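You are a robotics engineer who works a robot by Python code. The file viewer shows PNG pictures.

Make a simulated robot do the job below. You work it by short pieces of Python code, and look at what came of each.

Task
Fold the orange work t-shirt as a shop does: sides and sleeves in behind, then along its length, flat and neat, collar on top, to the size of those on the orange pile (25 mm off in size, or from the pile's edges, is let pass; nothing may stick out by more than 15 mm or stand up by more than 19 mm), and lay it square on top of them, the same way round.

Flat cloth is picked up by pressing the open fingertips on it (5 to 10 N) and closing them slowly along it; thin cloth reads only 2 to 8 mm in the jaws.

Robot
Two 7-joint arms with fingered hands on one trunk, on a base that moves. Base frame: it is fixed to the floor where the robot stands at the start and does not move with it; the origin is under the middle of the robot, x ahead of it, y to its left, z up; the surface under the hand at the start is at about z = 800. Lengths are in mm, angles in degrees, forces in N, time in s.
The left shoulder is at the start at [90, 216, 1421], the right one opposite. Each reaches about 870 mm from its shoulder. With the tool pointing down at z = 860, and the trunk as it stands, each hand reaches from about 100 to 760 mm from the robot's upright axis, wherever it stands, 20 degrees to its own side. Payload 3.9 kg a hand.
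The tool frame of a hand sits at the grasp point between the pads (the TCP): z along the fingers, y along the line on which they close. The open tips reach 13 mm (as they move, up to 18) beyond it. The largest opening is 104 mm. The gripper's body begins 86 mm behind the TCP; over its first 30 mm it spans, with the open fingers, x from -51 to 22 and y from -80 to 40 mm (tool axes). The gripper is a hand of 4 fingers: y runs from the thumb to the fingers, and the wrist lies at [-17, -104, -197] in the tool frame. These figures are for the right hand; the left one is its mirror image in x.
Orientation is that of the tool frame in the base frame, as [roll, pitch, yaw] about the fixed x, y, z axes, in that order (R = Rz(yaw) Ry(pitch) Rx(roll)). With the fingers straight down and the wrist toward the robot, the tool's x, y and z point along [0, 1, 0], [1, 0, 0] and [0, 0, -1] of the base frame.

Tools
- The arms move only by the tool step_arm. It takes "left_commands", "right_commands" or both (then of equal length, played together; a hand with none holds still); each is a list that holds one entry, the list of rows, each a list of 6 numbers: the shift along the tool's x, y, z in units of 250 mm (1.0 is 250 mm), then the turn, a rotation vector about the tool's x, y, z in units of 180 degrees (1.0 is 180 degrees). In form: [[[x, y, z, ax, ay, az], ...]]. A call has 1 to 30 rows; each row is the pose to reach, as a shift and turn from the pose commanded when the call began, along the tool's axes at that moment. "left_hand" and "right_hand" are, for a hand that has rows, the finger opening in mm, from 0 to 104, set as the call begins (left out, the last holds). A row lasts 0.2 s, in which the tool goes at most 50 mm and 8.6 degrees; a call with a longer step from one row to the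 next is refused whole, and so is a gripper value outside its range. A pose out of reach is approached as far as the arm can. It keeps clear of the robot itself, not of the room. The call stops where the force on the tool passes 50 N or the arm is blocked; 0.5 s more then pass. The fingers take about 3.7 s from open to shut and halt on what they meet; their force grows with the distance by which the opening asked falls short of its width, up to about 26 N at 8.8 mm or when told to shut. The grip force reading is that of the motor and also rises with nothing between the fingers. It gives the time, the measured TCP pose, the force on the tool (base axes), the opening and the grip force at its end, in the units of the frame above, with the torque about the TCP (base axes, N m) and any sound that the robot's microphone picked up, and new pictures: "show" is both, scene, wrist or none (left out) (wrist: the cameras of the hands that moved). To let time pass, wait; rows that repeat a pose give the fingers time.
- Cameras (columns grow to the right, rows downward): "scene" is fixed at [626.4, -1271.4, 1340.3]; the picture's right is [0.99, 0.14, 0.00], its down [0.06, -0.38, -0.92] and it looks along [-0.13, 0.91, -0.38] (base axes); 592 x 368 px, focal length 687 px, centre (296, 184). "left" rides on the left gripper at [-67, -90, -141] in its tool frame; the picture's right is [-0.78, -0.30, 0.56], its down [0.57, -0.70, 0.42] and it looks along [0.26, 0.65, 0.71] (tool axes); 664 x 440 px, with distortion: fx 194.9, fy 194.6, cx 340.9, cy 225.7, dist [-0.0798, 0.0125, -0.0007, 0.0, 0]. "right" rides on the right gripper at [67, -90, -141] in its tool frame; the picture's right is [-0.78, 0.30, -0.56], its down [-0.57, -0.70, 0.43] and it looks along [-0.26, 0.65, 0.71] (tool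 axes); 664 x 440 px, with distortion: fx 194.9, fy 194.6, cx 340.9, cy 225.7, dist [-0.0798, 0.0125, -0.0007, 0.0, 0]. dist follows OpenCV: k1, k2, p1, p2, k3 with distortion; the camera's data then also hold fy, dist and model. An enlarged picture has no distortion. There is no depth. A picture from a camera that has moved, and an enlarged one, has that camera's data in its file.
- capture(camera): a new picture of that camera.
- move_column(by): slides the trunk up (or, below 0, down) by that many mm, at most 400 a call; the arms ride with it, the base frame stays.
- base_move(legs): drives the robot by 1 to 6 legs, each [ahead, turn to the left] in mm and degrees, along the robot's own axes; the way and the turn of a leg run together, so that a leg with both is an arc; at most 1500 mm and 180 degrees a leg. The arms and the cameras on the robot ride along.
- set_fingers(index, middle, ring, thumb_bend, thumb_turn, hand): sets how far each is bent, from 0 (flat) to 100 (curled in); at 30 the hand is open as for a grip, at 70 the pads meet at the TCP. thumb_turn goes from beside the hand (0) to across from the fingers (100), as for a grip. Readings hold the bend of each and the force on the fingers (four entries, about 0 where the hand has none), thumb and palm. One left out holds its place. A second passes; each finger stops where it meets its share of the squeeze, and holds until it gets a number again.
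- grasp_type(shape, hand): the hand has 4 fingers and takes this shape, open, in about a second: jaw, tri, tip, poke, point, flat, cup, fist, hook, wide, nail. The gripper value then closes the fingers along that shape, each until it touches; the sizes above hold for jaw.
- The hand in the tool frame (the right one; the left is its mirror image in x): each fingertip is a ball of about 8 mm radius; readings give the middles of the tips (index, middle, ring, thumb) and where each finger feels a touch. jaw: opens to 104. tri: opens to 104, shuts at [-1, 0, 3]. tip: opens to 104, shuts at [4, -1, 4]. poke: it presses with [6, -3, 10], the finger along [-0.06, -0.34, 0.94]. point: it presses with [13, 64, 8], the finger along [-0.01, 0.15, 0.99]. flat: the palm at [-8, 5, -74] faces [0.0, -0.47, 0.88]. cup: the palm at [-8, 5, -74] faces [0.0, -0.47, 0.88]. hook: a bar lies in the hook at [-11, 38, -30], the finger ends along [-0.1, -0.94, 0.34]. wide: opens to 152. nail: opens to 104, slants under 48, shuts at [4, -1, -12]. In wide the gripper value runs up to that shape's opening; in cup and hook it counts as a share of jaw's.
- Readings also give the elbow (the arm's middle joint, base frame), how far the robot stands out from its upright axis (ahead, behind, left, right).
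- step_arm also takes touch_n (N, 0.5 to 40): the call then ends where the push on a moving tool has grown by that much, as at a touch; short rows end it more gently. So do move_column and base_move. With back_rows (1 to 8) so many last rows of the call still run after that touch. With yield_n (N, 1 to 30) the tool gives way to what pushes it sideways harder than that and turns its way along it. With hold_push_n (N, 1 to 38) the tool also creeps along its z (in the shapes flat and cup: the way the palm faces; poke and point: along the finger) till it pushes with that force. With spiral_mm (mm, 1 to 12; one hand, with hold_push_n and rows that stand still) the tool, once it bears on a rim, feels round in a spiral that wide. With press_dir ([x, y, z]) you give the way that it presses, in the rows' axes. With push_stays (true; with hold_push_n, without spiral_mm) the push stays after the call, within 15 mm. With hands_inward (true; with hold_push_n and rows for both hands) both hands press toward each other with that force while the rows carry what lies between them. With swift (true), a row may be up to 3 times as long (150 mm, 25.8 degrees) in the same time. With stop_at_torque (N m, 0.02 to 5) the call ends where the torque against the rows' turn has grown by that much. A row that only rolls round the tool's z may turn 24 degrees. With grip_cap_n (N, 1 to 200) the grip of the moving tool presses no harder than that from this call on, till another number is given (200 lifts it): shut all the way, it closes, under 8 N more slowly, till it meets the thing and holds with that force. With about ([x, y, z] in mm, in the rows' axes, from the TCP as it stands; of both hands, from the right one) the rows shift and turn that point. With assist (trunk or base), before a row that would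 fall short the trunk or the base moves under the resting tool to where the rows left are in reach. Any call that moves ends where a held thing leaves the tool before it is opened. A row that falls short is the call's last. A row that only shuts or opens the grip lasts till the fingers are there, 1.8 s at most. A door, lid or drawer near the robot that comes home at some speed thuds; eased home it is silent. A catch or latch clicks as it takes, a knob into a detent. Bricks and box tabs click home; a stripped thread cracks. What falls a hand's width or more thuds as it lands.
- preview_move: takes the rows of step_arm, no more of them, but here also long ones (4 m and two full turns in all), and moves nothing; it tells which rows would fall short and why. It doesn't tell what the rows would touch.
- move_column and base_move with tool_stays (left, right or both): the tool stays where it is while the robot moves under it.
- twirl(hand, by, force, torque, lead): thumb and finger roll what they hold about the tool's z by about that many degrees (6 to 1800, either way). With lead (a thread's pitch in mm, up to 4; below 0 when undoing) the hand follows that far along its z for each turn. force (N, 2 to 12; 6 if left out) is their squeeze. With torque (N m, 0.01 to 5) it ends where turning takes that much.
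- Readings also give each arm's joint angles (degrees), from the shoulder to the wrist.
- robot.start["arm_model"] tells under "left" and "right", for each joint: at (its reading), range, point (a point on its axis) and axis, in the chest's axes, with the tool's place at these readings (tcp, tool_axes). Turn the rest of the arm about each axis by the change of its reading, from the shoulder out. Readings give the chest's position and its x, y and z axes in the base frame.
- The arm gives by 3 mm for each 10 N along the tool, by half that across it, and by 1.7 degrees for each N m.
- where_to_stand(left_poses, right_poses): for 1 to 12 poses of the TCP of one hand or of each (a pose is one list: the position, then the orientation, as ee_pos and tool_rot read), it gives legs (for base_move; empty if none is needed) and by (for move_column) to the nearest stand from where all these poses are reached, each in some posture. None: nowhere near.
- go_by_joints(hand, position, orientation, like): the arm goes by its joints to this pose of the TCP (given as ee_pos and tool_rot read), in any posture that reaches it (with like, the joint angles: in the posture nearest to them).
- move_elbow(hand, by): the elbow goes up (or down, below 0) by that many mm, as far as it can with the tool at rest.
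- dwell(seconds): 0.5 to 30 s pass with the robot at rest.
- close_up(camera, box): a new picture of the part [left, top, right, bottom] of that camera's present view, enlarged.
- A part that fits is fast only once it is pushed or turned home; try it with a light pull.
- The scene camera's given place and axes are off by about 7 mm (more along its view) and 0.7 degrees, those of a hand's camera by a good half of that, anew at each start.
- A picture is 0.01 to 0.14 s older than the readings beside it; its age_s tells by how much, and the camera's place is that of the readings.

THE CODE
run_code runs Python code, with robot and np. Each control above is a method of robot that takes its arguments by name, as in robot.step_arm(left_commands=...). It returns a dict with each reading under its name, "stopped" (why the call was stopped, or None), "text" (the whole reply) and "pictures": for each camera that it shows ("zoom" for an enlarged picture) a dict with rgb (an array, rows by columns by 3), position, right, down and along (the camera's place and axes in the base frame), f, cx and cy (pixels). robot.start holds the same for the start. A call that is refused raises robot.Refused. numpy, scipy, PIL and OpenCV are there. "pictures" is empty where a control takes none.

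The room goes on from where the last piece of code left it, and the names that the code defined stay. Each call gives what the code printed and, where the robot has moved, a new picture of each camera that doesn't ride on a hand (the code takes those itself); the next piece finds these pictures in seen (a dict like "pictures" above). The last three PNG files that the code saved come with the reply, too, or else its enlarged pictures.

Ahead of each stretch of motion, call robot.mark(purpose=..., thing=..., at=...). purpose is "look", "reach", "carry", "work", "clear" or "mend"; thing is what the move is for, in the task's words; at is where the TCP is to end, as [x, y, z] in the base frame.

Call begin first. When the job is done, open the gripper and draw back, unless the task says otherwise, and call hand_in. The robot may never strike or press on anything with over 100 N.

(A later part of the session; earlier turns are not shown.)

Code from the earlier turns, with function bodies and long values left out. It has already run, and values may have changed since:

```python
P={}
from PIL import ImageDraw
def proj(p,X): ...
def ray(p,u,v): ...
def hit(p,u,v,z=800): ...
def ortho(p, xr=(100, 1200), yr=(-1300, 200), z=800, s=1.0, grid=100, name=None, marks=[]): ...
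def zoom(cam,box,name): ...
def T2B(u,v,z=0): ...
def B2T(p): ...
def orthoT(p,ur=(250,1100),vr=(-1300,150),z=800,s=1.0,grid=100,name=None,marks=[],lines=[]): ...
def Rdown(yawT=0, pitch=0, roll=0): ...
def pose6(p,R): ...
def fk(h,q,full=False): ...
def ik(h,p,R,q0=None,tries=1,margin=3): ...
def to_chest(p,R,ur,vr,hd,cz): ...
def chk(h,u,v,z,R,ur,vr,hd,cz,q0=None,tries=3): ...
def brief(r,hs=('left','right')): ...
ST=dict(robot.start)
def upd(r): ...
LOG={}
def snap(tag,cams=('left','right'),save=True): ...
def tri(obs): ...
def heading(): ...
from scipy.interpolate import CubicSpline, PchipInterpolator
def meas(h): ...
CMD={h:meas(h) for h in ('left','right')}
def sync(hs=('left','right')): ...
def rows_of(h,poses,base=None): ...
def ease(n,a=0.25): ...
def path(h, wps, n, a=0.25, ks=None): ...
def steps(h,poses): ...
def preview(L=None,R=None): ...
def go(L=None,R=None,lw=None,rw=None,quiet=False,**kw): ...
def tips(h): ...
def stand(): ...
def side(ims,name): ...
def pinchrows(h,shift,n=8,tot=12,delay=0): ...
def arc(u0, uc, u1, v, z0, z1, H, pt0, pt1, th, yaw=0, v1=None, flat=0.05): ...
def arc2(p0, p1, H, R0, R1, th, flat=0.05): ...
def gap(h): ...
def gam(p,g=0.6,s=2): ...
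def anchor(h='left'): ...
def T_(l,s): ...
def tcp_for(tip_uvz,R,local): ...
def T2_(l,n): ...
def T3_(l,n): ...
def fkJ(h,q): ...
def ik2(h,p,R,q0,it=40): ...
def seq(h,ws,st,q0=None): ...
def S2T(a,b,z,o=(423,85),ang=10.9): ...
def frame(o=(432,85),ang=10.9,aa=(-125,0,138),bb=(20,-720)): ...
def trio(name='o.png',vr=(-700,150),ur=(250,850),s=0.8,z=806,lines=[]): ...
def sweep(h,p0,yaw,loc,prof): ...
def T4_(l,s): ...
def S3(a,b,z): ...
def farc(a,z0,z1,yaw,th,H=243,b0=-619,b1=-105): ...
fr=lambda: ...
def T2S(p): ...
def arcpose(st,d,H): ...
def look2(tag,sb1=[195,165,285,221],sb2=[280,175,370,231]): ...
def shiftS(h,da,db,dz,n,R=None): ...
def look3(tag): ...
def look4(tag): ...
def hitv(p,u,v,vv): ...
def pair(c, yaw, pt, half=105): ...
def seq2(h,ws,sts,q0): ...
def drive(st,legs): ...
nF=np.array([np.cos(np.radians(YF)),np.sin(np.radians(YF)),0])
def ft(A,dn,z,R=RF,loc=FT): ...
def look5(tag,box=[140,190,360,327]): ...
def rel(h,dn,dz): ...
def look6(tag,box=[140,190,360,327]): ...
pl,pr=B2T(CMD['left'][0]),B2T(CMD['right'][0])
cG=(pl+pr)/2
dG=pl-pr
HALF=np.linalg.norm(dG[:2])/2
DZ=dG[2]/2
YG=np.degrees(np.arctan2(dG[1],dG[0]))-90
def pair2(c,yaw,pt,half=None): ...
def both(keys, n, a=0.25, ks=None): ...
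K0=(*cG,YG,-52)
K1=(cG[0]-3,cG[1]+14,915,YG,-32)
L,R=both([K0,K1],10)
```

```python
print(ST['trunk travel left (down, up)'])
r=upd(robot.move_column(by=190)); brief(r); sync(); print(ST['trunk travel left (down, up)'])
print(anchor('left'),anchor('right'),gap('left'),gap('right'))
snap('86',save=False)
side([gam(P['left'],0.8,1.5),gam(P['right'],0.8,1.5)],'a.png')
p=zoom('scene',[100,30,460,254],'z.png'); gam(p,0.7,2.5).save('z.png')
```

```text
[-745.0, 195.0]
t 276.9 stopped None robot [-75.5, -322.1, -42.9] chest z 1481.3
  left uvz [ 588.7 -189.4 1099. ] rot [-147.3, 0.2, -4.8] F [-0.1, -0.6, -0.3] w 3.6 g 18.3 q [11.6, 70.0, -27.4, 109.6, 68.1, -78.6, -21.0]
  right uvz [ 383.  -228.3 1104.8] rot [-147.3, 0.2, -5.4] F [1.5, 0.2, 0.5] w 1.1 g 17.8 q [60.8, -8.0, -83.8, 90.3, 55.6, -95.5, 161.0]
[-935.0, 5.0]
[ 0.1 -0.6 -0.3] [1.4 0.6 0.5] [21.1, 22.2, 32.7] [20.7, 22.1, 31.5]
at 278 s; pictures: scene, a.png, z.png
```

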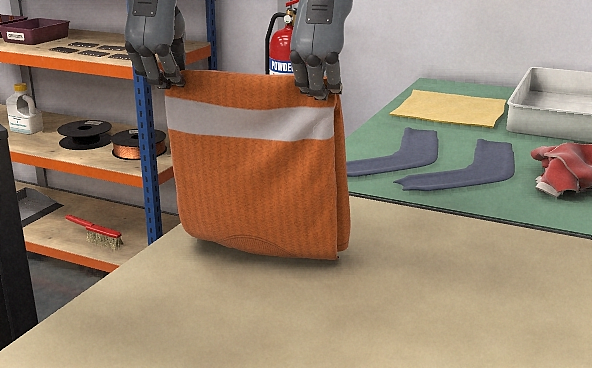

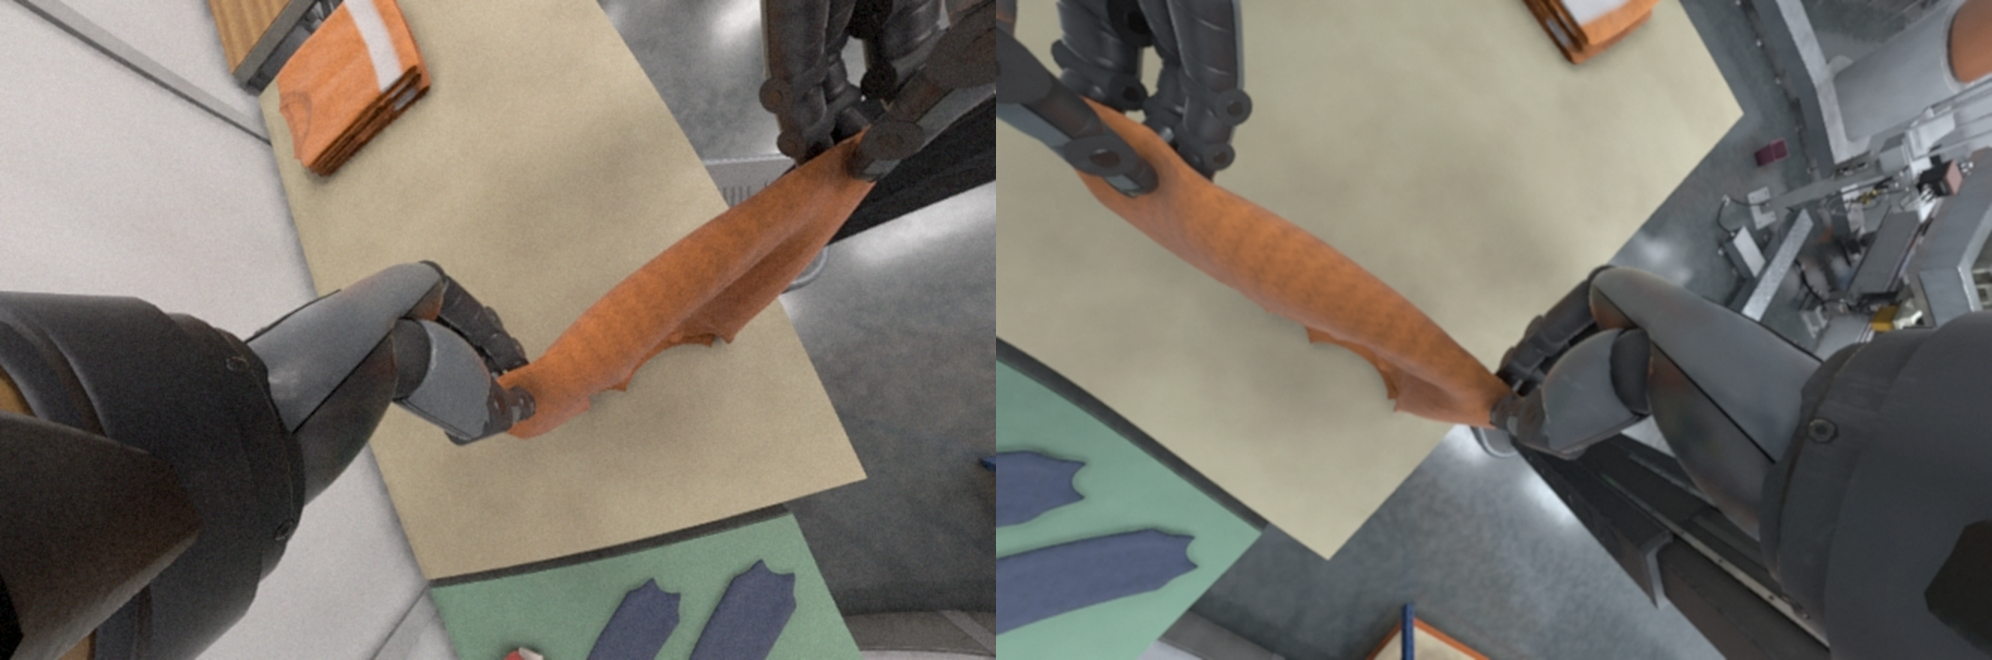

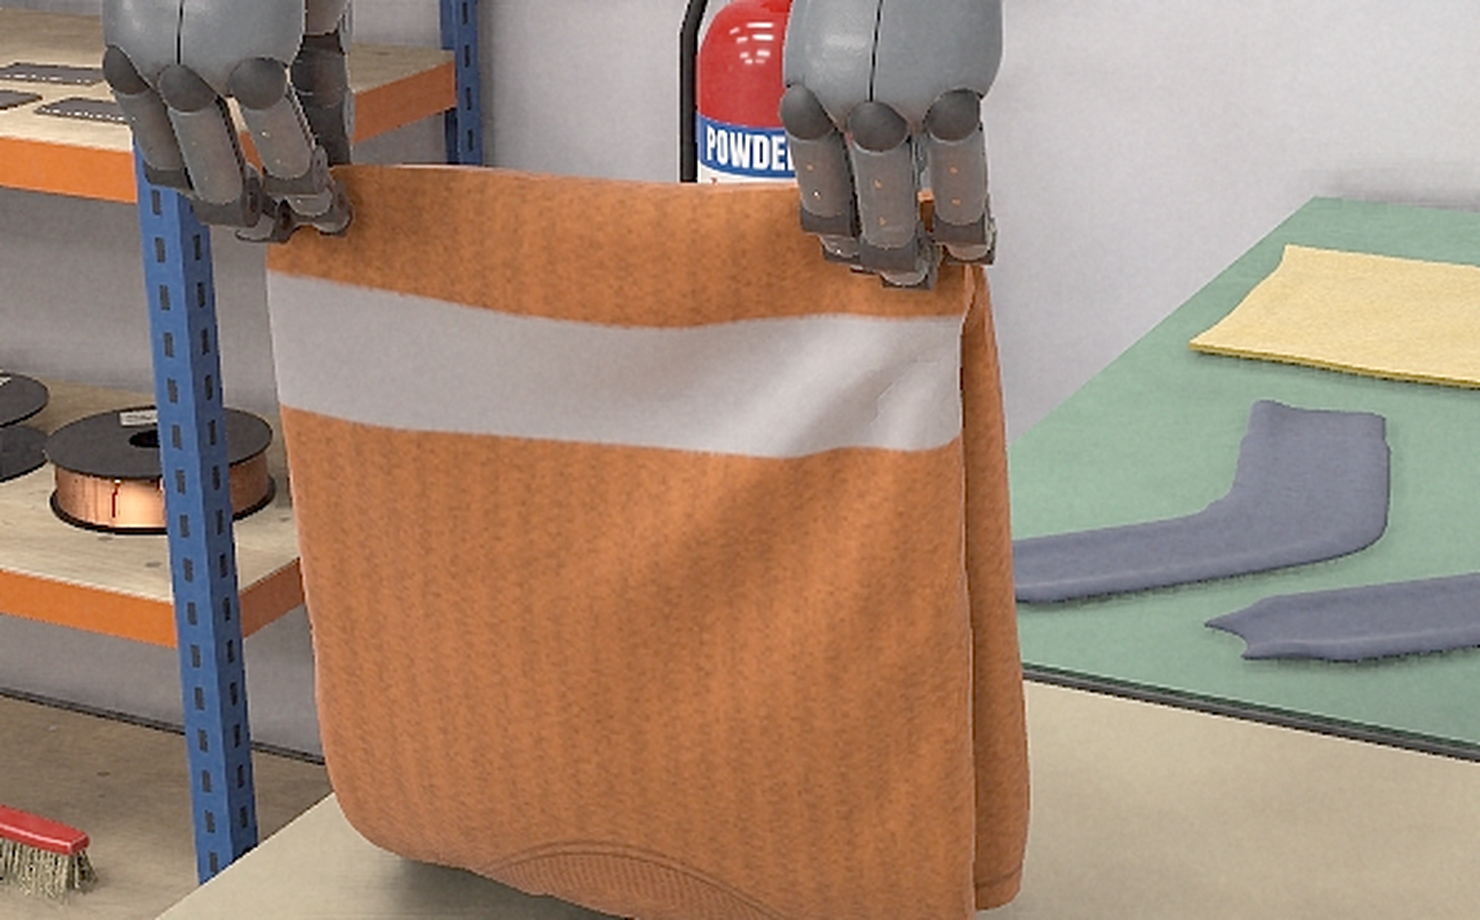

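```python
def nowK():
    pl,pr=B2T(CMD['left'][0]),B2T(CMD['right'][0]); c=(pl+pr)/2; d=pl-pr; R=CMD['left'][1]
    yaw=np.degrees(np.arctan2(d[1],d[0]))-90; z=B2T(R[:,2]); n=np.array([np.cos(np.radians(yaw)),np.sin(np.radians(yaw)),0])
    return (*c,yaw,np.degrees(np.arctan2(z@n,-z[2])))
K0=nowK(); print(np.round(K0,1))
K1=(500,-235,1172,-70,-10)
L,R=both([K0,K1],10); preview(L,R)
```

```text
[ 485.8 -208.8 1101.9  -79.3  -32.7]
L steps [9.5 3.3]
R steps [11.2  3.3]
every row is in reach
left fingertips at the last pose, as now bent (base frame): [[515.0, -361.0, 1164.0], [534.0, -359.0, 1164.0], [552.0, -352.0, 1168.0], [521.0, -341.0, 1170.0]]
right fingertips at the last pose, as now bent (base frame): [[323.0, -375.0, 1170.0], [305.0, -377.0, 1171.0], [285.0, -371.0, 1175.0], [314.0, -358.0, 1176.0]]
at 278 s; pictures: scene
```

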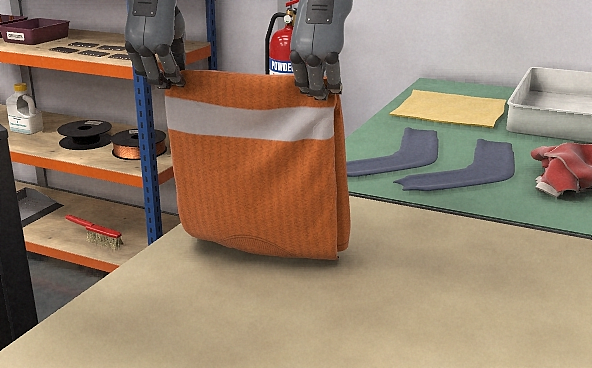

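```python
r=go(L,R)
print(anchor('left'),anchor('right'),gap('left'),gap('right'))
snap('88',save=False)
side([gam(P['left'],0.8,1.5),gam(P['right'],0.8,1.5)],'a.png')
p=zoom('scene',[60,0,500,274],'z.png'); gam(p,0.7,2.5).save('z.png'); LOG['88_s']=p
p=zoom('scene',[160,190,370,290],'z2.png'); gam(p,0.7,2.5).save('z2.png'); LOG['88_s2']=p
```

```text
t 280.1 stopped None robot [-75.5, -322.1, -42.9] chest z 1481.8
  left uvz [ 597.3 -199.9 1169.3] rot [-170.2, -0.3, 4.7] F [0.1, -0.5, -0.3] w 2.5 g 18.4 q [-9.6, 75.6, 0.2, 118.0, 82.4, -62.8, -20.7]
  right uvz [ 401.8 -271.3 1176.1] rot [-170.4, -0.3, 4.6] F [0.8, 0.6, -0.3] w 0.8 g 18.5 q [92.4, -9.0, -88.4, 91.8, 75.1, -101.3, 161.9]
  >> ["left joints allow a turn about the tool's z of: [170.0, -20.0]", "right joints allow a turn about the tool's z of: [10.0, -210.0]"]
[ 0.2 -0.5 -0.3] [ 0.6  0.8 -0.3] [20.7, 21.9, 31.8] [19.3, 21.3, 31.5]
at 281 s; pictures: scene, a.png, z.png, z2.png
```

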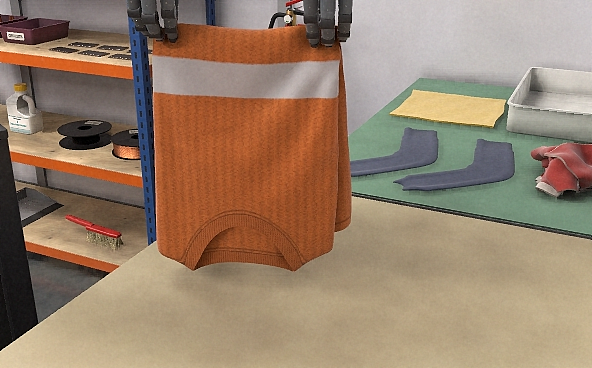

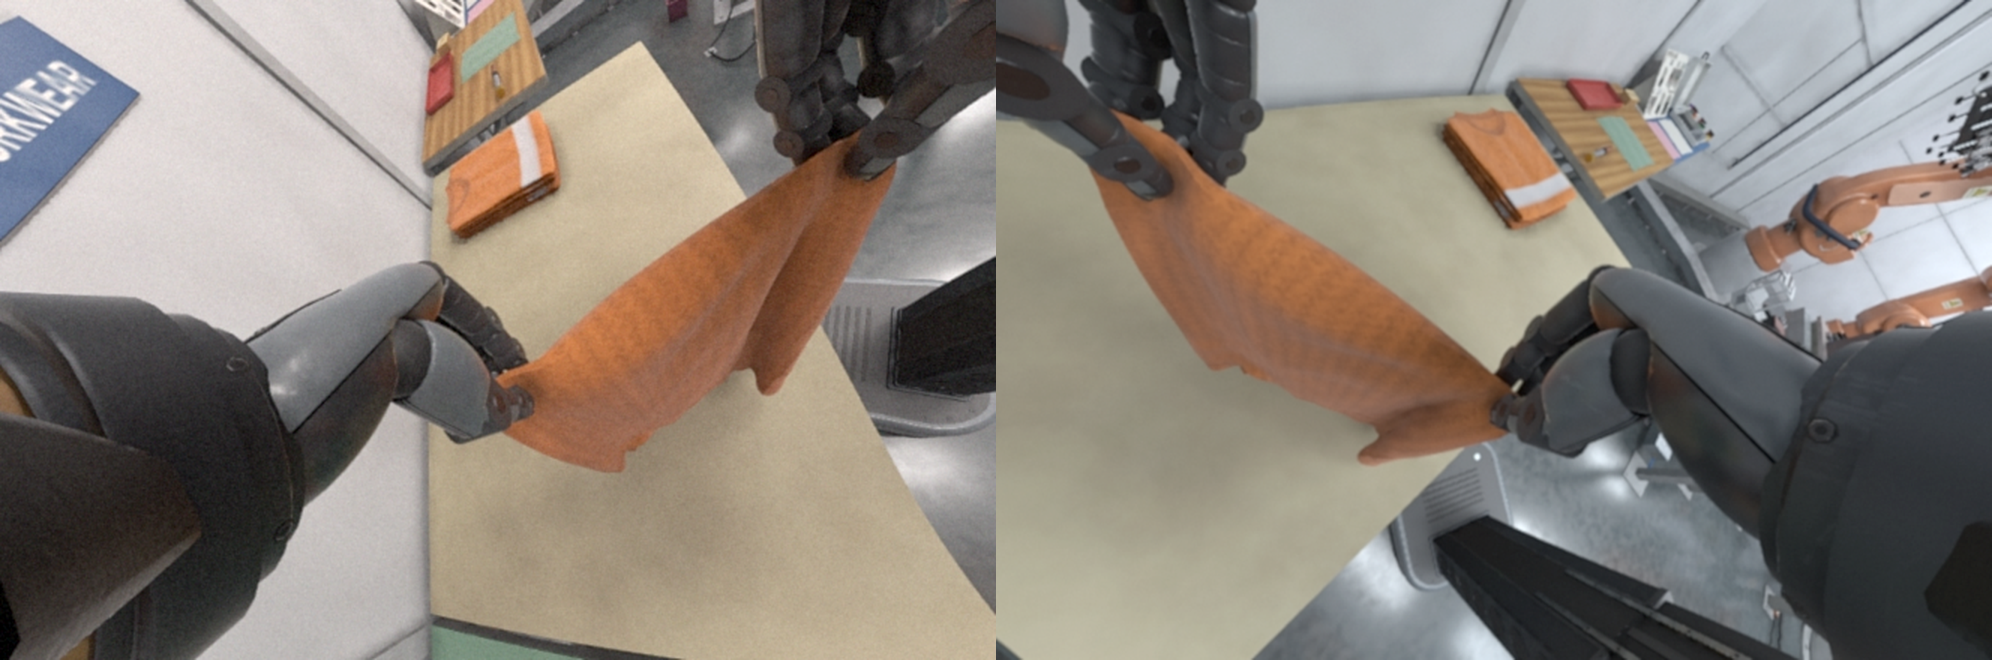

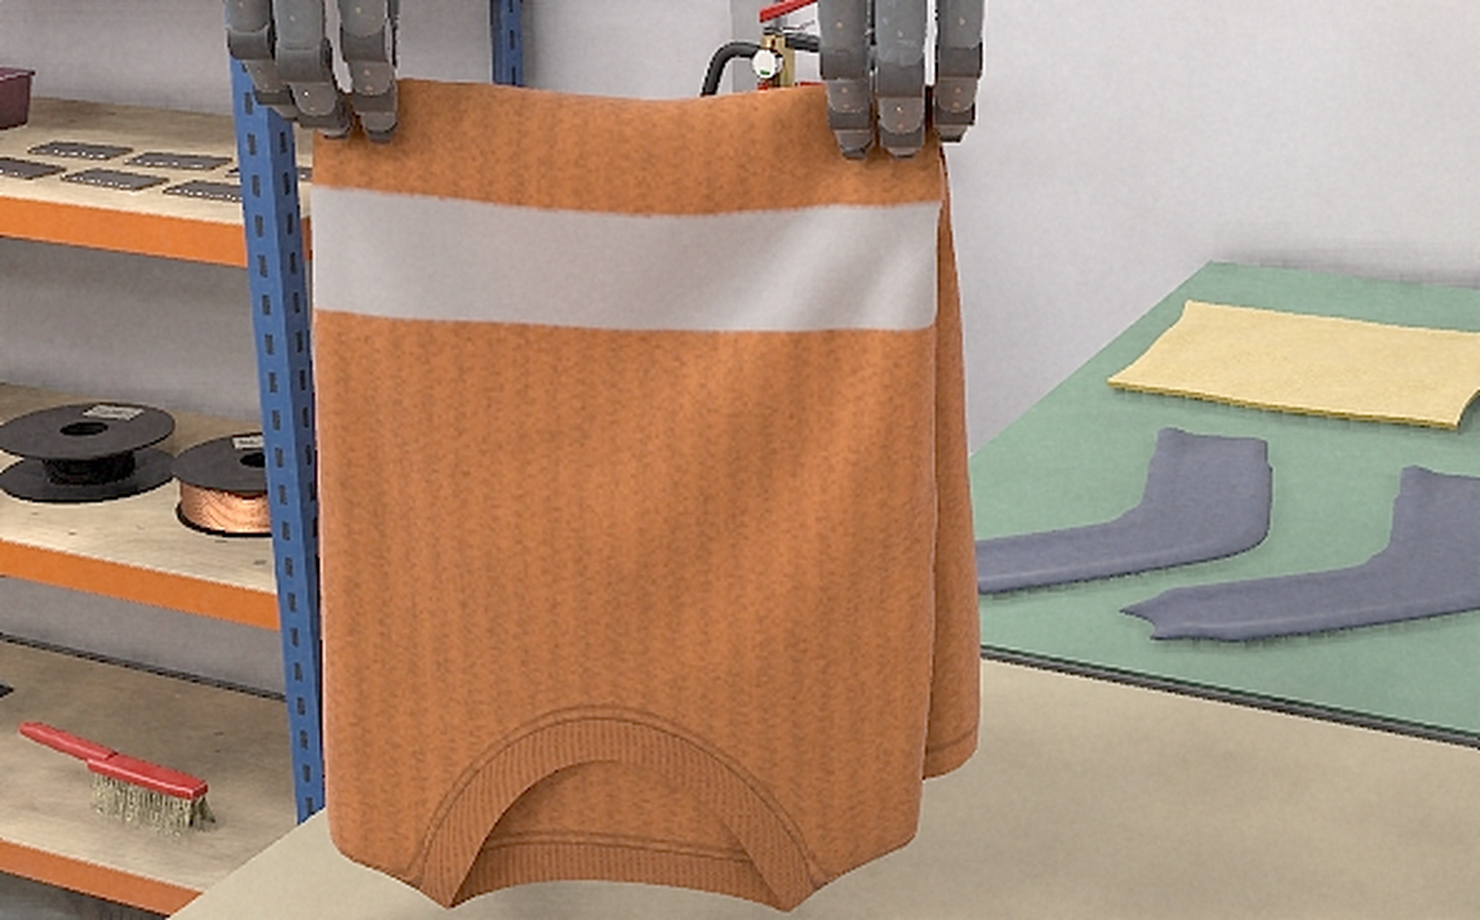

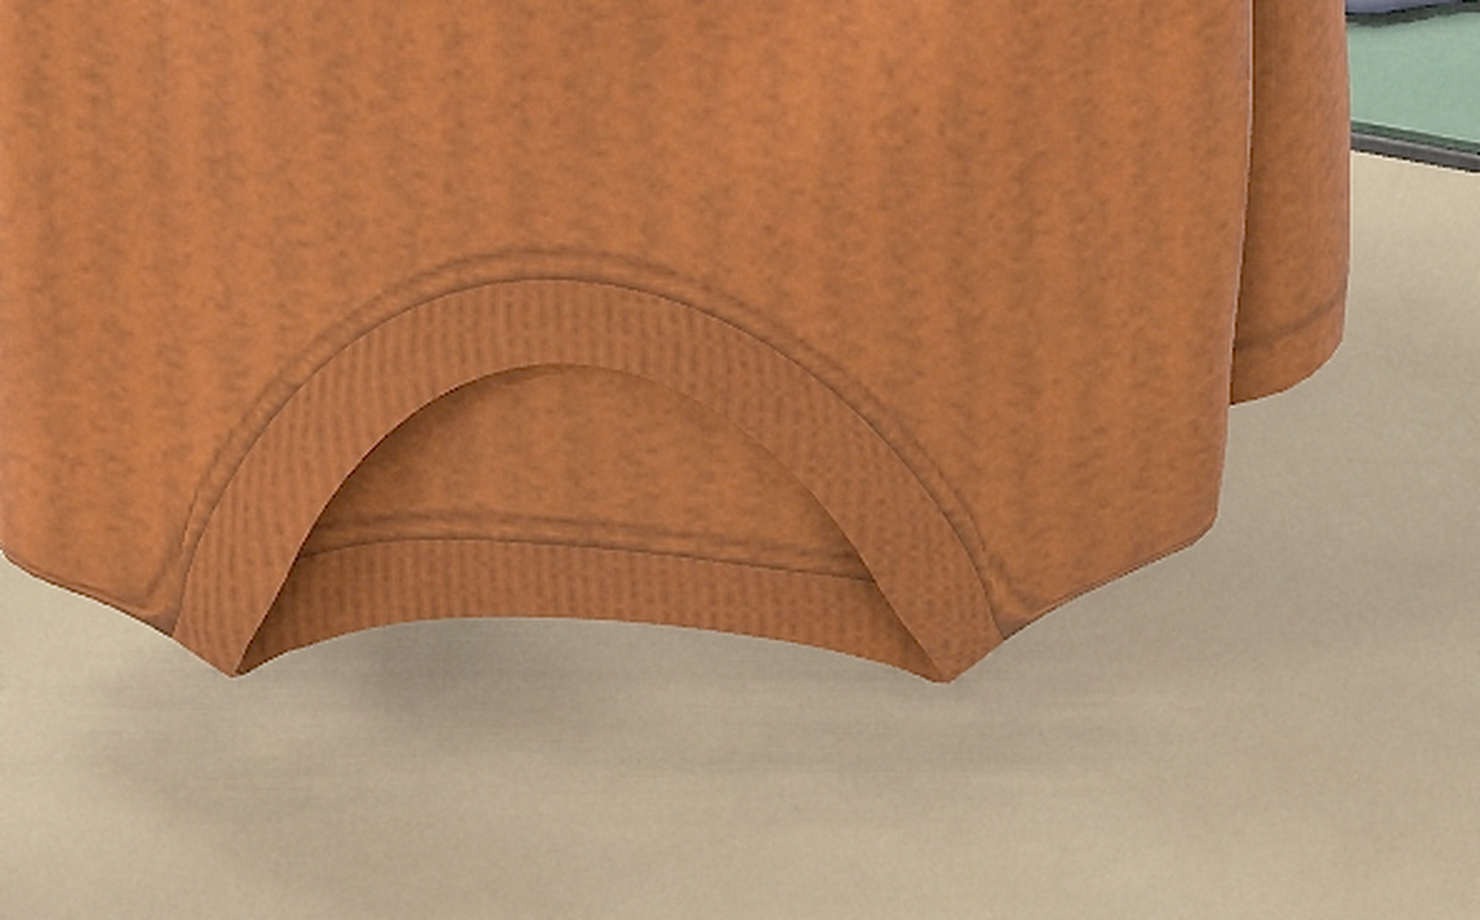

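```python
K=nowK(); n_=np.array([np.cos(np.radians(K[3])),np.sin(np.radians(K[3])),0]); t_=np.array([-n_[1],n_[0],0])
def hitpl(p,x,y,off):
    d=B2T(ray(p,x,y)); o=B2T(p['position']); c=np.array(K[:3])+n_*off; X=o+d*((c-o)@n_)/(d@n_); return np.array([(X-c)@t_,X[2]]).round(0)
for off in (0,15):
  print('off',off)
  for nm,(x,y) in {'top near':(405,78),'top mid':(660,99),'top far':(815,85),'stripe near':(313,185),'stripe near2':(315,310),'stripe mid':(660,213),'stripe mid2':(660,330),'stripe far':(938,202),'stripe far2':(935,327),'sh near':(333,848),'sh far':(916,840),'tip near':(449,908),'tip far':(791,912),'hem far':(975,757)}.items():
    print(' ',nm,hitpl(LOG['88_s'],x/2.5,y/2.5,off if nm!='hem far' else -45),end=';')
print(K)
```

```text
off 0
  top near [ -82. 1186.];  top mid [  20. 1178.];  top far [  82. 1185.];  stripe near [-123. 1142.];  stripe near2 [-127. 1089.];  stripe mid [  19. 1132.];  stripe mid2 [  18. 1083.];  stripe far [ 132. 1138.];  stripe far2 [ 132. 1086.];  sh near [-139.  835.];  sh far [129. 848.];  tip near [-87. 805.];  tip far [ 73. 809.];  hem far [156. 868.];off 15
  top near [ -79. 1188.];  top mid [  22. 1181.];  top far [  83. 1187.];  stripe near [-119. 1145.];  stripe near2 [-123. 1093.];  stripe mid [  21. 1136.];  stripe mid2 [  20. 1087.];  stripe far [ 132. 1142.];  stripe far2 [ 132. 1091.];  sh near [-135.  843.];  sh far [129. 856.];  tip near [-83. 814.];  tip far [ 74. 817.];  hem far [156. 868.];(np.float64(500.0), np.float64(-234.99999999999994), np.float64(1172.0), np.float64(-69.99999999999999), np.float64(-9.999999999999998))
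at 281 s; pictures: none, as the robot has not moved
```

```python
u,v,hd,cz=stand(); fw=np.array([np.cos(np.radians(hd)),np.sin(np.radians(hd))]); ce=np.array([u,v])+fw*575
K0=nowK(); K1=(525,-390,1225,-50,3); K2=(*ce,1250,hd,18)
L,R=both([K0,K1,K2],22,a=0.35); preview(L,R)
legs=[(80,-72),(450,0),(110,99.4)]
print(drive(stand(),legs))
```

```text
L steps [23.3  3.7]
R steps [30.7  3.7]
every row is in reach
left fingertips at the last pose, as now bent (base frame): [[416.0, -651.0, 1248.0], [429.0, -637.0, 1247.0], [436.0, -618.0, 1250.0], [408.0, -631.0, 1244.0]]
right fingertips at the last pose, as now bent (base frame): [[287.0, -791.0, 1253.0], [274.0, -805.0, 1254.0], [255.0, -813.0, 1255.0], [268.0, -785.0, 1250.0]]
(np.float64(33.17420974462996), np.float64(-916.425314852324), np.float64(-0.08879997249276528), np.float64(1481.8))
at 281 s; pictures: scene
```

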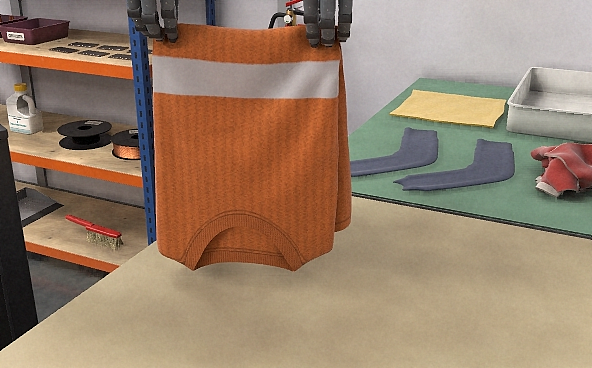

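```python
cam=np.array([626.4,-1271.4,1340.3]); print(B2T(cam))
c=[]
for k_,p in LOG.items():
    if not isinstance(p,dict) or 'scene' in k_ or '_s' in k_ or 'zs' in k_: continue
    d=cam-p['position']
    if d@p['along']/np.linalg.norm(d)<0.4: continue
    uv=proj(p,cam[None,None,:])[0,0]
    if 5<uv[0]<p['rgb'].shape[1]-5 and 5<uv[1]<p['rgb'].shape[0]-5: c.append((k_,uv.round(),np.linalg.norm(d).round()))
print(c)
ims=[]
for k_,uv,dd in c[:6]:
    im=gam(LOG[k_],0.8,1); d=ImageDraw.Draw(im); d.ellipse([uv[0]-14,uv[1]-14,uv[0]+14,uv[1]+14],outline=(255,0,0)); ims.append(im)
if ims: side(ims[:3],'a.png')
if len(ims)>3: side(ims[3:],'b.png')
```

```text
[  941.53740898 -1059.40654495  1340.3       ]
[('1_left', array([189.,  50.]), np.float64(937.0)), ('3_right', array([611.,  52.]), np.float64(635.0)), ('34_left', array([173.,  53.]), np.float64(971.0))]
at 281 s; pictures: a.png
```

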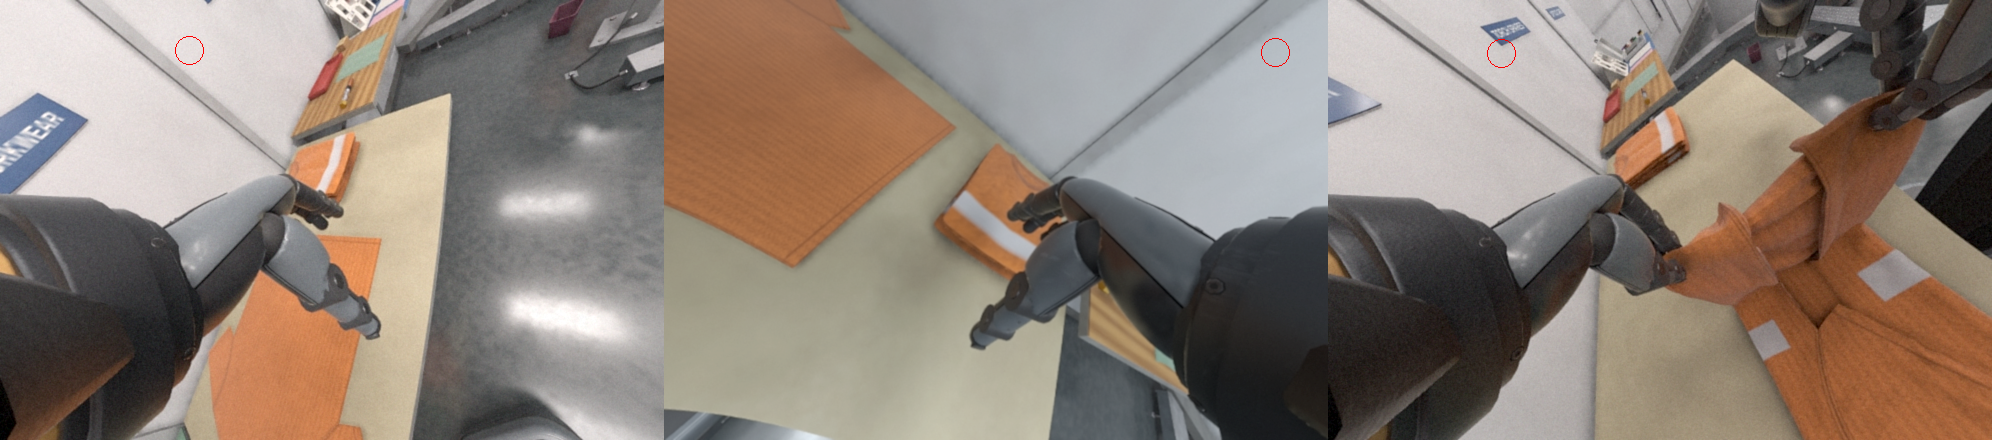

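```python
r=go(L,R)
print(anchor('left'),anchor('right'),gap('left'),gap('right'), ST['stands out'])
snap('92',save=False)
side([gam(P['left'],0.8,1.5),gam(P['right'],0.8,1.5)],'a.png')
```

```text
t 285.8 stopped None robot [-75.5, -322.1, -42.9] chest z 1481.2
  left uvz [ 568.2 -505.5 1248. ] rot [162.1, 0.0, 46.7] F [0.1, -0.8, -0.3] w 2.3 g 18.2 q [24.7, 38.3, -42.4, 123.3, -0.3, -79.3, 59.6]
  right uvz [ 474.8 -689.8 1254.7] rot [161.8, -0.3, 47.3] F [-0.2, 0.1, -1.2] w 0.8 g 18.2 q [99.4, 65.9, -120.6, 128.1, 16.3, -60.0, 119.3]
  >> ["left joints allow a turn about the tool's z of: [250.0, -40.0]", "right joints allow a turn about the tool's z of: [80.0, -360.0]"]
[ 0.3 -0.7 -0.3] [-0.2  0.  -1.2] [20.3, 20.3, 30.3] [18.9, 21.3, 31.8] [620.0, 240.0, 450.0, 480.0]
at 286 s; pictures: scene, a.png
```

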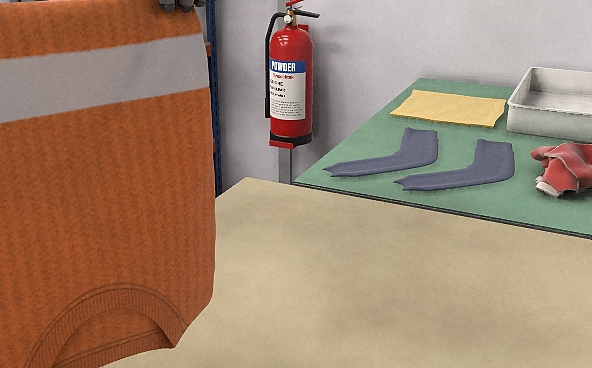

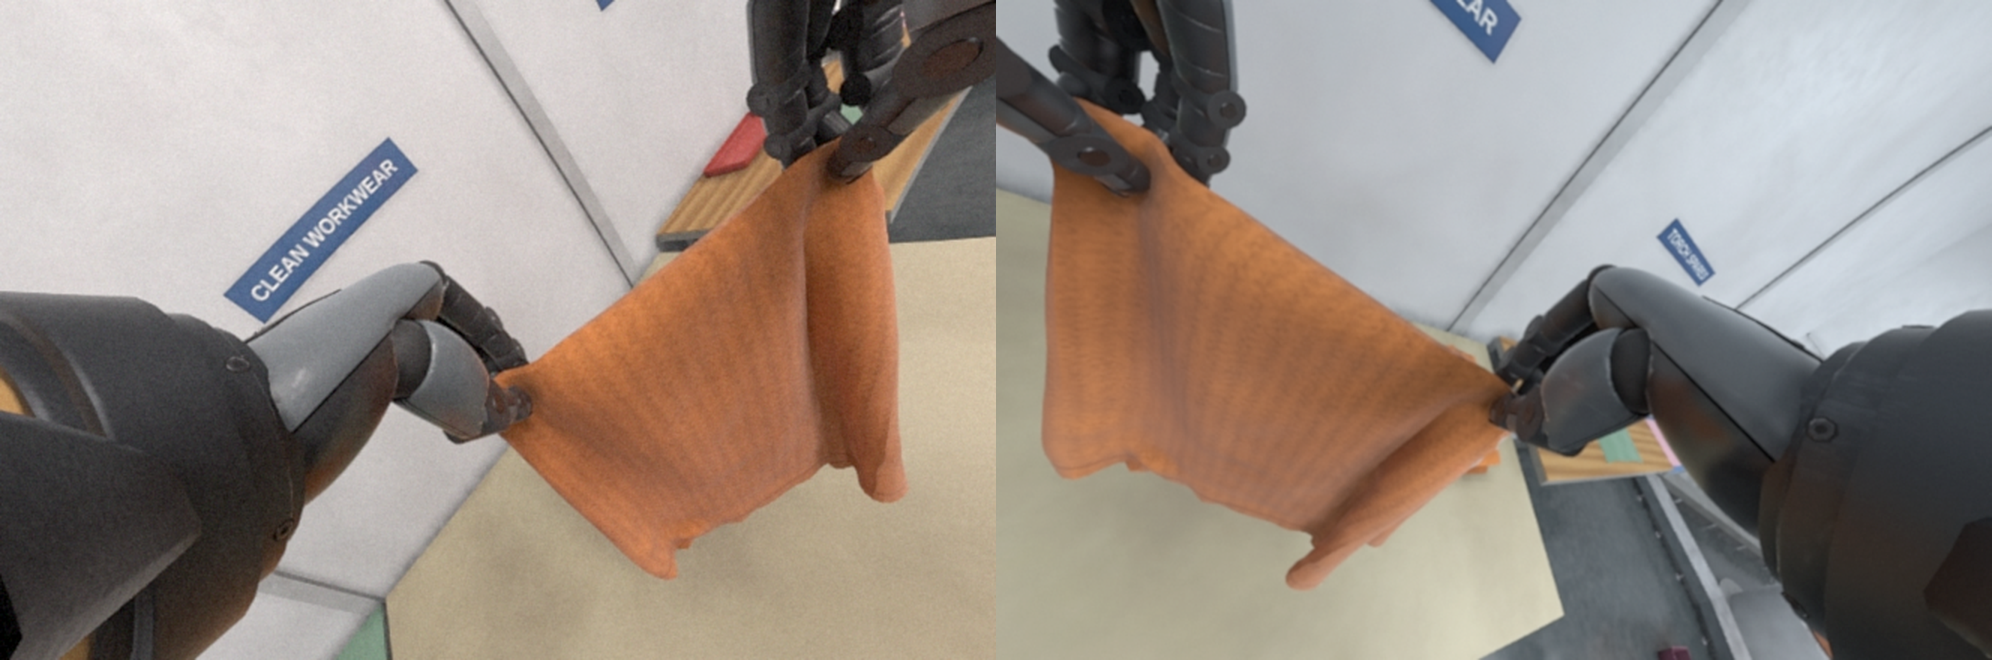

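```python
pl_=zoom('left',[400,240,620,400],'z1.png'); pr_=zoom('right',[20,260,300,420],'z2.png'); LOG['93_l']=pl_; LOG['93_r']=pr_
gam(pl_,0.7,2).save('z1.png'); gam(pr_,0.7,2).save('z2.png')
K=nowK(); n_=np.array([np.cos(np.radians(K[3])),np.sin(np.radians(K[3])),0]); t_=np.array([-n_[1],n_[0],0])
def loc(X): d=X-np.array(K[:3]); return np.array([d@n_,d@t_,d[2]]).round()
for nm,a,b in [('L wing',(668,578),(74,478)),('notch',(688,546),(139,468)),('R valley',(835,467),(314,533)),('R wing',(885,500),(302,588))]:
    X,e=tri([('92_left',a[0]/1.5,a[1]/1.5),('92_right',b[0]/1.5,b[1]/1.5)]); print(nm,loc(X),e)
print(ST['right_bend'],ST['right_fingertips'],ST['left_bend'],ST['left_fingertips'])
```

```text
L wing [ -46.  130. -308.] [2.4, 2.4]
notch [ -36.   89. -264.] [0.6, 0.6]
R valley [ -19.  -70. -291.] [1.8, 1.8]
R wing [ -51.  -93. -346.] [3.5, 3.5]
[68.0, 69.0, 71.0, 69.0, 100.0] [[7.6, 8.6, 4.9], [-11.6, 8.6, 3.7], [-29.7, 0.7, 1.0], [0.6, -8.8, 2.6]] [68.0, 67.0, 71.0, 69.0, 100.0] [[-8.1, 9.6, 3.6], [11.0, 10.1, 5.2], [29.8, 4.5, -0.2], [2.2, -7.8, 1.7]]
at 287 s; pictures: z1.png, z2.png
```

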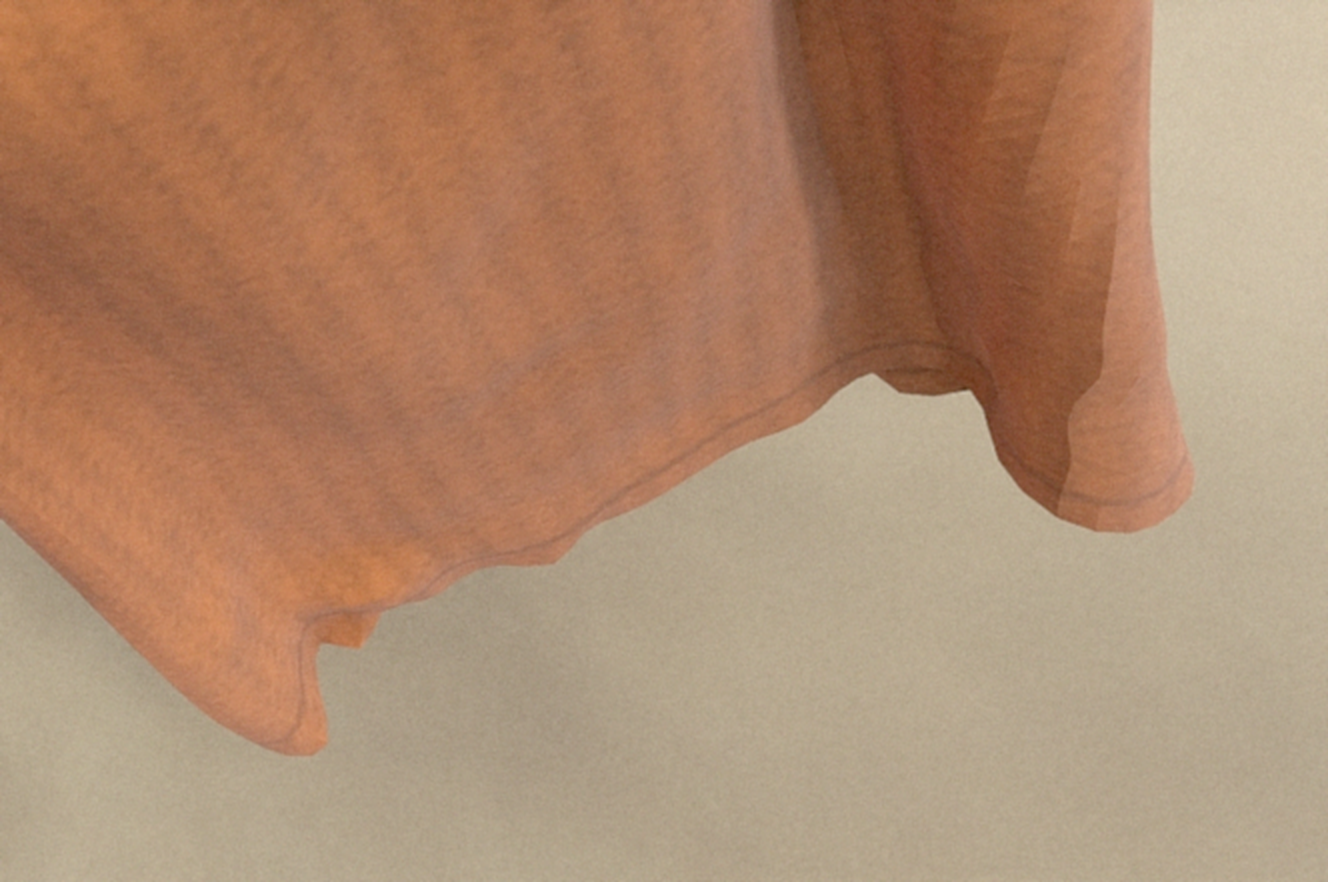

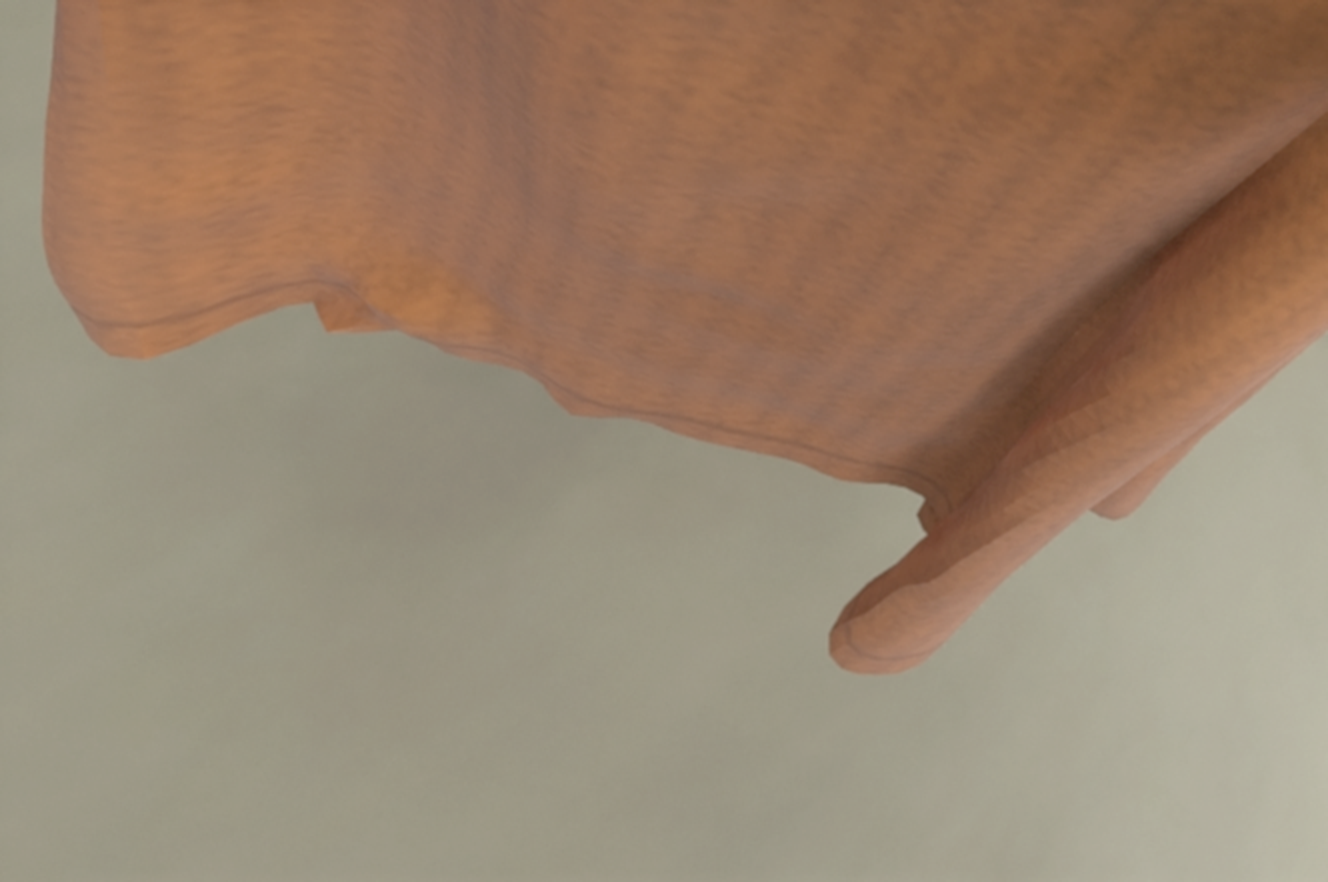

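```python
robot.mark(purpose='carry',thing='folded orange t-shirt',at=[float(x) for x in T2B(610,-1020,1250)])
r=upd(robot.base_move(legs=[[80,-72],[450,0],[110,99.4]])); brief(r); sync(); print(stand())
print(anchor('left'),anchor('right'),gap('left'),gap('right'))
snap('94',save=False)
side([gam(P['left'],0.8,1.5),gam(P['right'],0.8,1.5)],'a.png')
```

```text
t 297.8 stopped None robot [-205.5, -893.0, -14.8] chest z 1481.5
  left uvz [ 609.  -807.6 1248.4] rot [161.8, 0.1, 75.1] F [0.4, -1.0, -0.2] w 1.5 g 17.9 q [24.5, 38.1, -42.5, 123.3, -0.9, -79.3, 59.9]
  right uvz [  612.2 -1014.6  1254.9] rot [161.6, -0.1, 75.5] F [-0.2, 0.4, -1.2] w 0.0 g 18.3 q [99.1, 66.2, -120.4, 128.3, 16.0, -60.1, 119.0]
(np.float64(35.50308246547652), np.float64(-915.544183060244), np.float64(0.4659992375833397), np.float64(1481.5))
[ 0.7 -0.9 -0.2] [-0.3  0.3 -1.2] [19.9, 20.1, 29.4] [17.9, 19.8, 31.9]
at 298 s; pictures: scene, a.png
```

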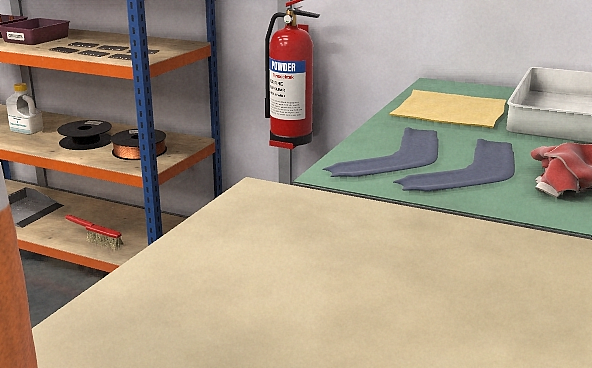

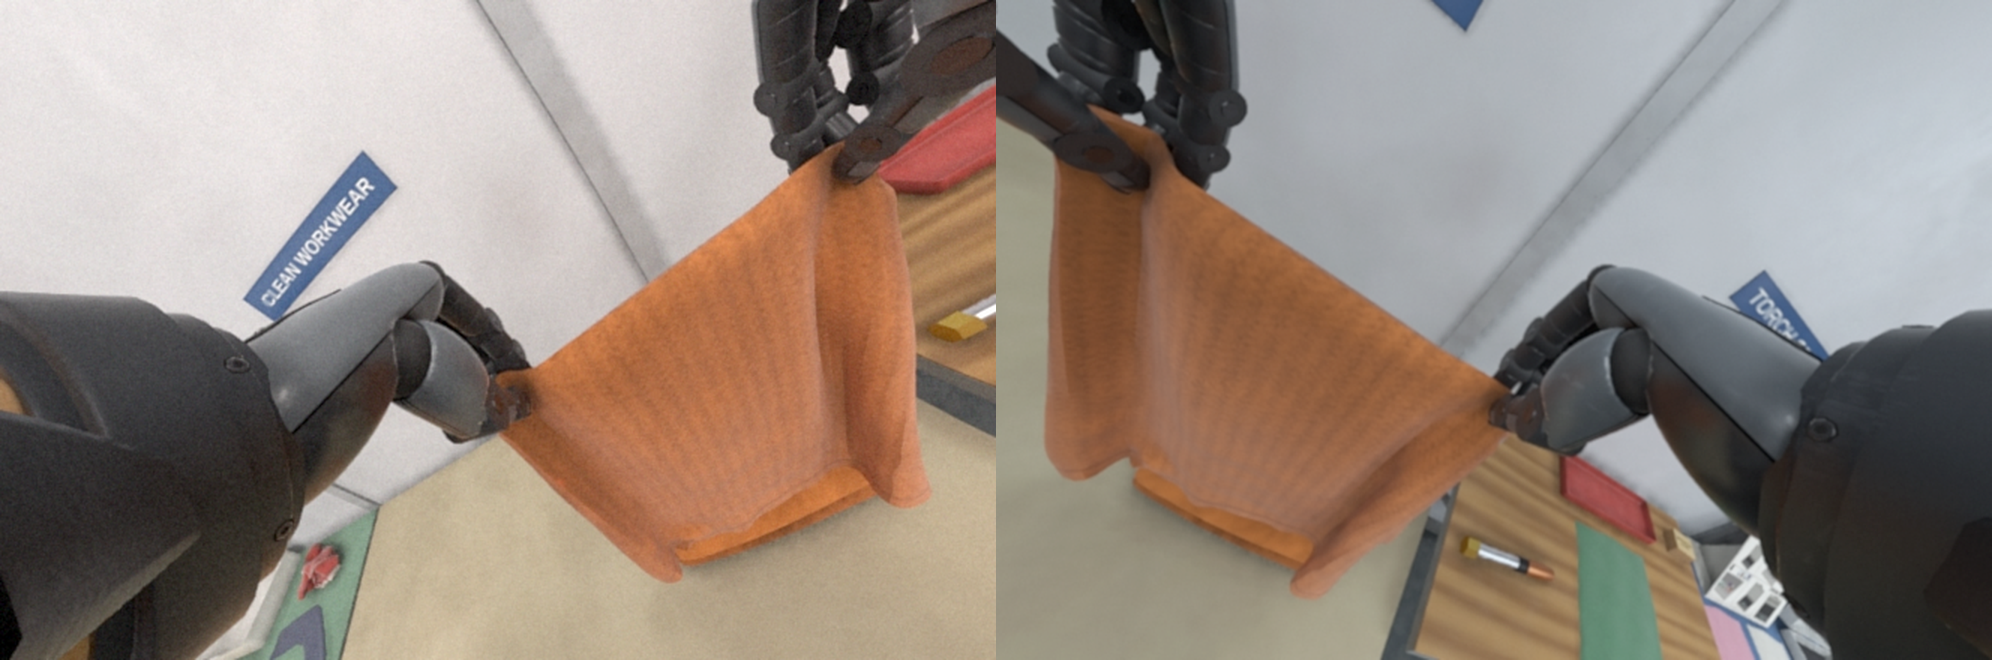

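```python
robot.mark(purpose='carry',thing='folded orange t-shirt',at=[float(x) for x in T2B(965,-1018,1205)])
r=upd(robot.base_move(legs=[[150,-0.4]])); brief(r); sync(); print(stand())
def pair3(k):
    u,v,z,pt,toe,half=k
    return ((u,v+half,z+DZ),Rdown(-0.6*toe,pt)),((u,v-half,z-DZ),Rdown(toe,pt))
def both3(keys,n,a=0.25,ks=None):
    K=np.array(keys,float)
    if ks is None:
        d=np.linalg.norm(np.diff(K,axis=0)*[1,1,1,2,2,1],axis=1); ks=np.r_[0,np.cumsum(d)]/d.sum()
    f=PchipInterpolator(ks,K); L=[];R=[]
    for s_ in ease(n,a):
        l,r_=pair3(f(min(s_,ks[-1]))); L.append((T2B(*l[0]),l[1])); R.append((T2B(*r_[0]),r_[1]))
    return L,R
k=nowK(); K0=(k[0],k[1],k[2],k[4],0,HALF); K1=(880,-915,1243,8,6,102.5); K2=(965,-916,1215,2,11,102)
L,R=both3([K0,K1,K2],12,a=0.35)
pv=robot.preview_move(left_commands=[rows_of('left',L)],right_commands=[rows_of('right',R)])['text']; print(pv[:400])
if 'every row is in reach' in pv:
    r=go(L,R)
print(anchor('left'),anchor('right'),gap('left'),gap('right'))
snap('95',save=False)
side([gam(P['left'],0.8,1.5),gam(P['right'],0.8,1.5)],'a.png')
LOG['95_l']=zoom('left',[370,190,650,430],'z1.png'); LOG['95_r']=zoom('right',[20,190,300,430],'z2.png')
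```

```text
t 300.4 stopped None robot [-68.9, -930.8, -15.3] chest z 1481.3
  left uvz [ 757.  -809.6 1247.9] rot [161.8, 0.1, 74.7] F [0.5, -0.7, -0.5] w 1.3 g 18.5 q [24.5, 38.1, -42.5, 123.2, -0.9, -79.3, 59.9]
  right uvz [  758.8 -1016.8  1254.4] rot [161.7, -0.1, 75.1] F [0.0, -0.1, -1.2] w 0.0 g 18.1 q [99.1, 66.1, -120.4, 128.2, 16.0, -60.0, 118.9]
(np.float64(183.3536352884583), np.float64(-913.819645458833), np.float64(0.0629720914729166), np.float64(1481.3))
every row is in reach
left fingertips at the last pose, as now bent (base frame): [[718.0, -1052.0, 1209.0], [726.0, -1035.0, 1208.0], [726.0, -1014.0, 1212.0], [706.0, -1035.0, 1210.0]]
right fingertips at the last pose, as now bent (base frame): [[666.0, -1231.0, 1214.0], [665.0, -1249.0, 1214.0], [656.0, -1266.0, 1218.0], [649.0, -1235.0, 1216.0]]
t 303.6 stopped None robot [-68.9, -930.8, -15.3] chest z 1481.3
  left uvz [ 964.1 -814.8 1212.4] rot [177.8, -0.1, 68.0] F [0.2, -0.8, -0.2] w 1.3 g 18.2 q [59.8, 21.2, -41.6, 57.7, 32.6, -61.3, 33.0]
  right uvz [  963.4 -1018.1  1217.9] rot [177.8, -0.1, 85.7] F [0.1, 0.8, -0.3] w 0.0 g 17.6 q [97.6, 34.7, -119.0, 65.2, 87.4, -26.5, 52.9]
  >> ["left joints allow a turn about the tool's z of: [40.0, -50.0]", "right joints allow a turn about the tool's z of: [60.0, 0.0]"]
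[ 0.4 -0.7 -0.2] [-0.1  0.8 -0.3] [19.8, 20.1, 29.6] [17.9, 20.6, 31.9]
at 305 s; pictures: scene, a.png, z1.png, z2.png
```

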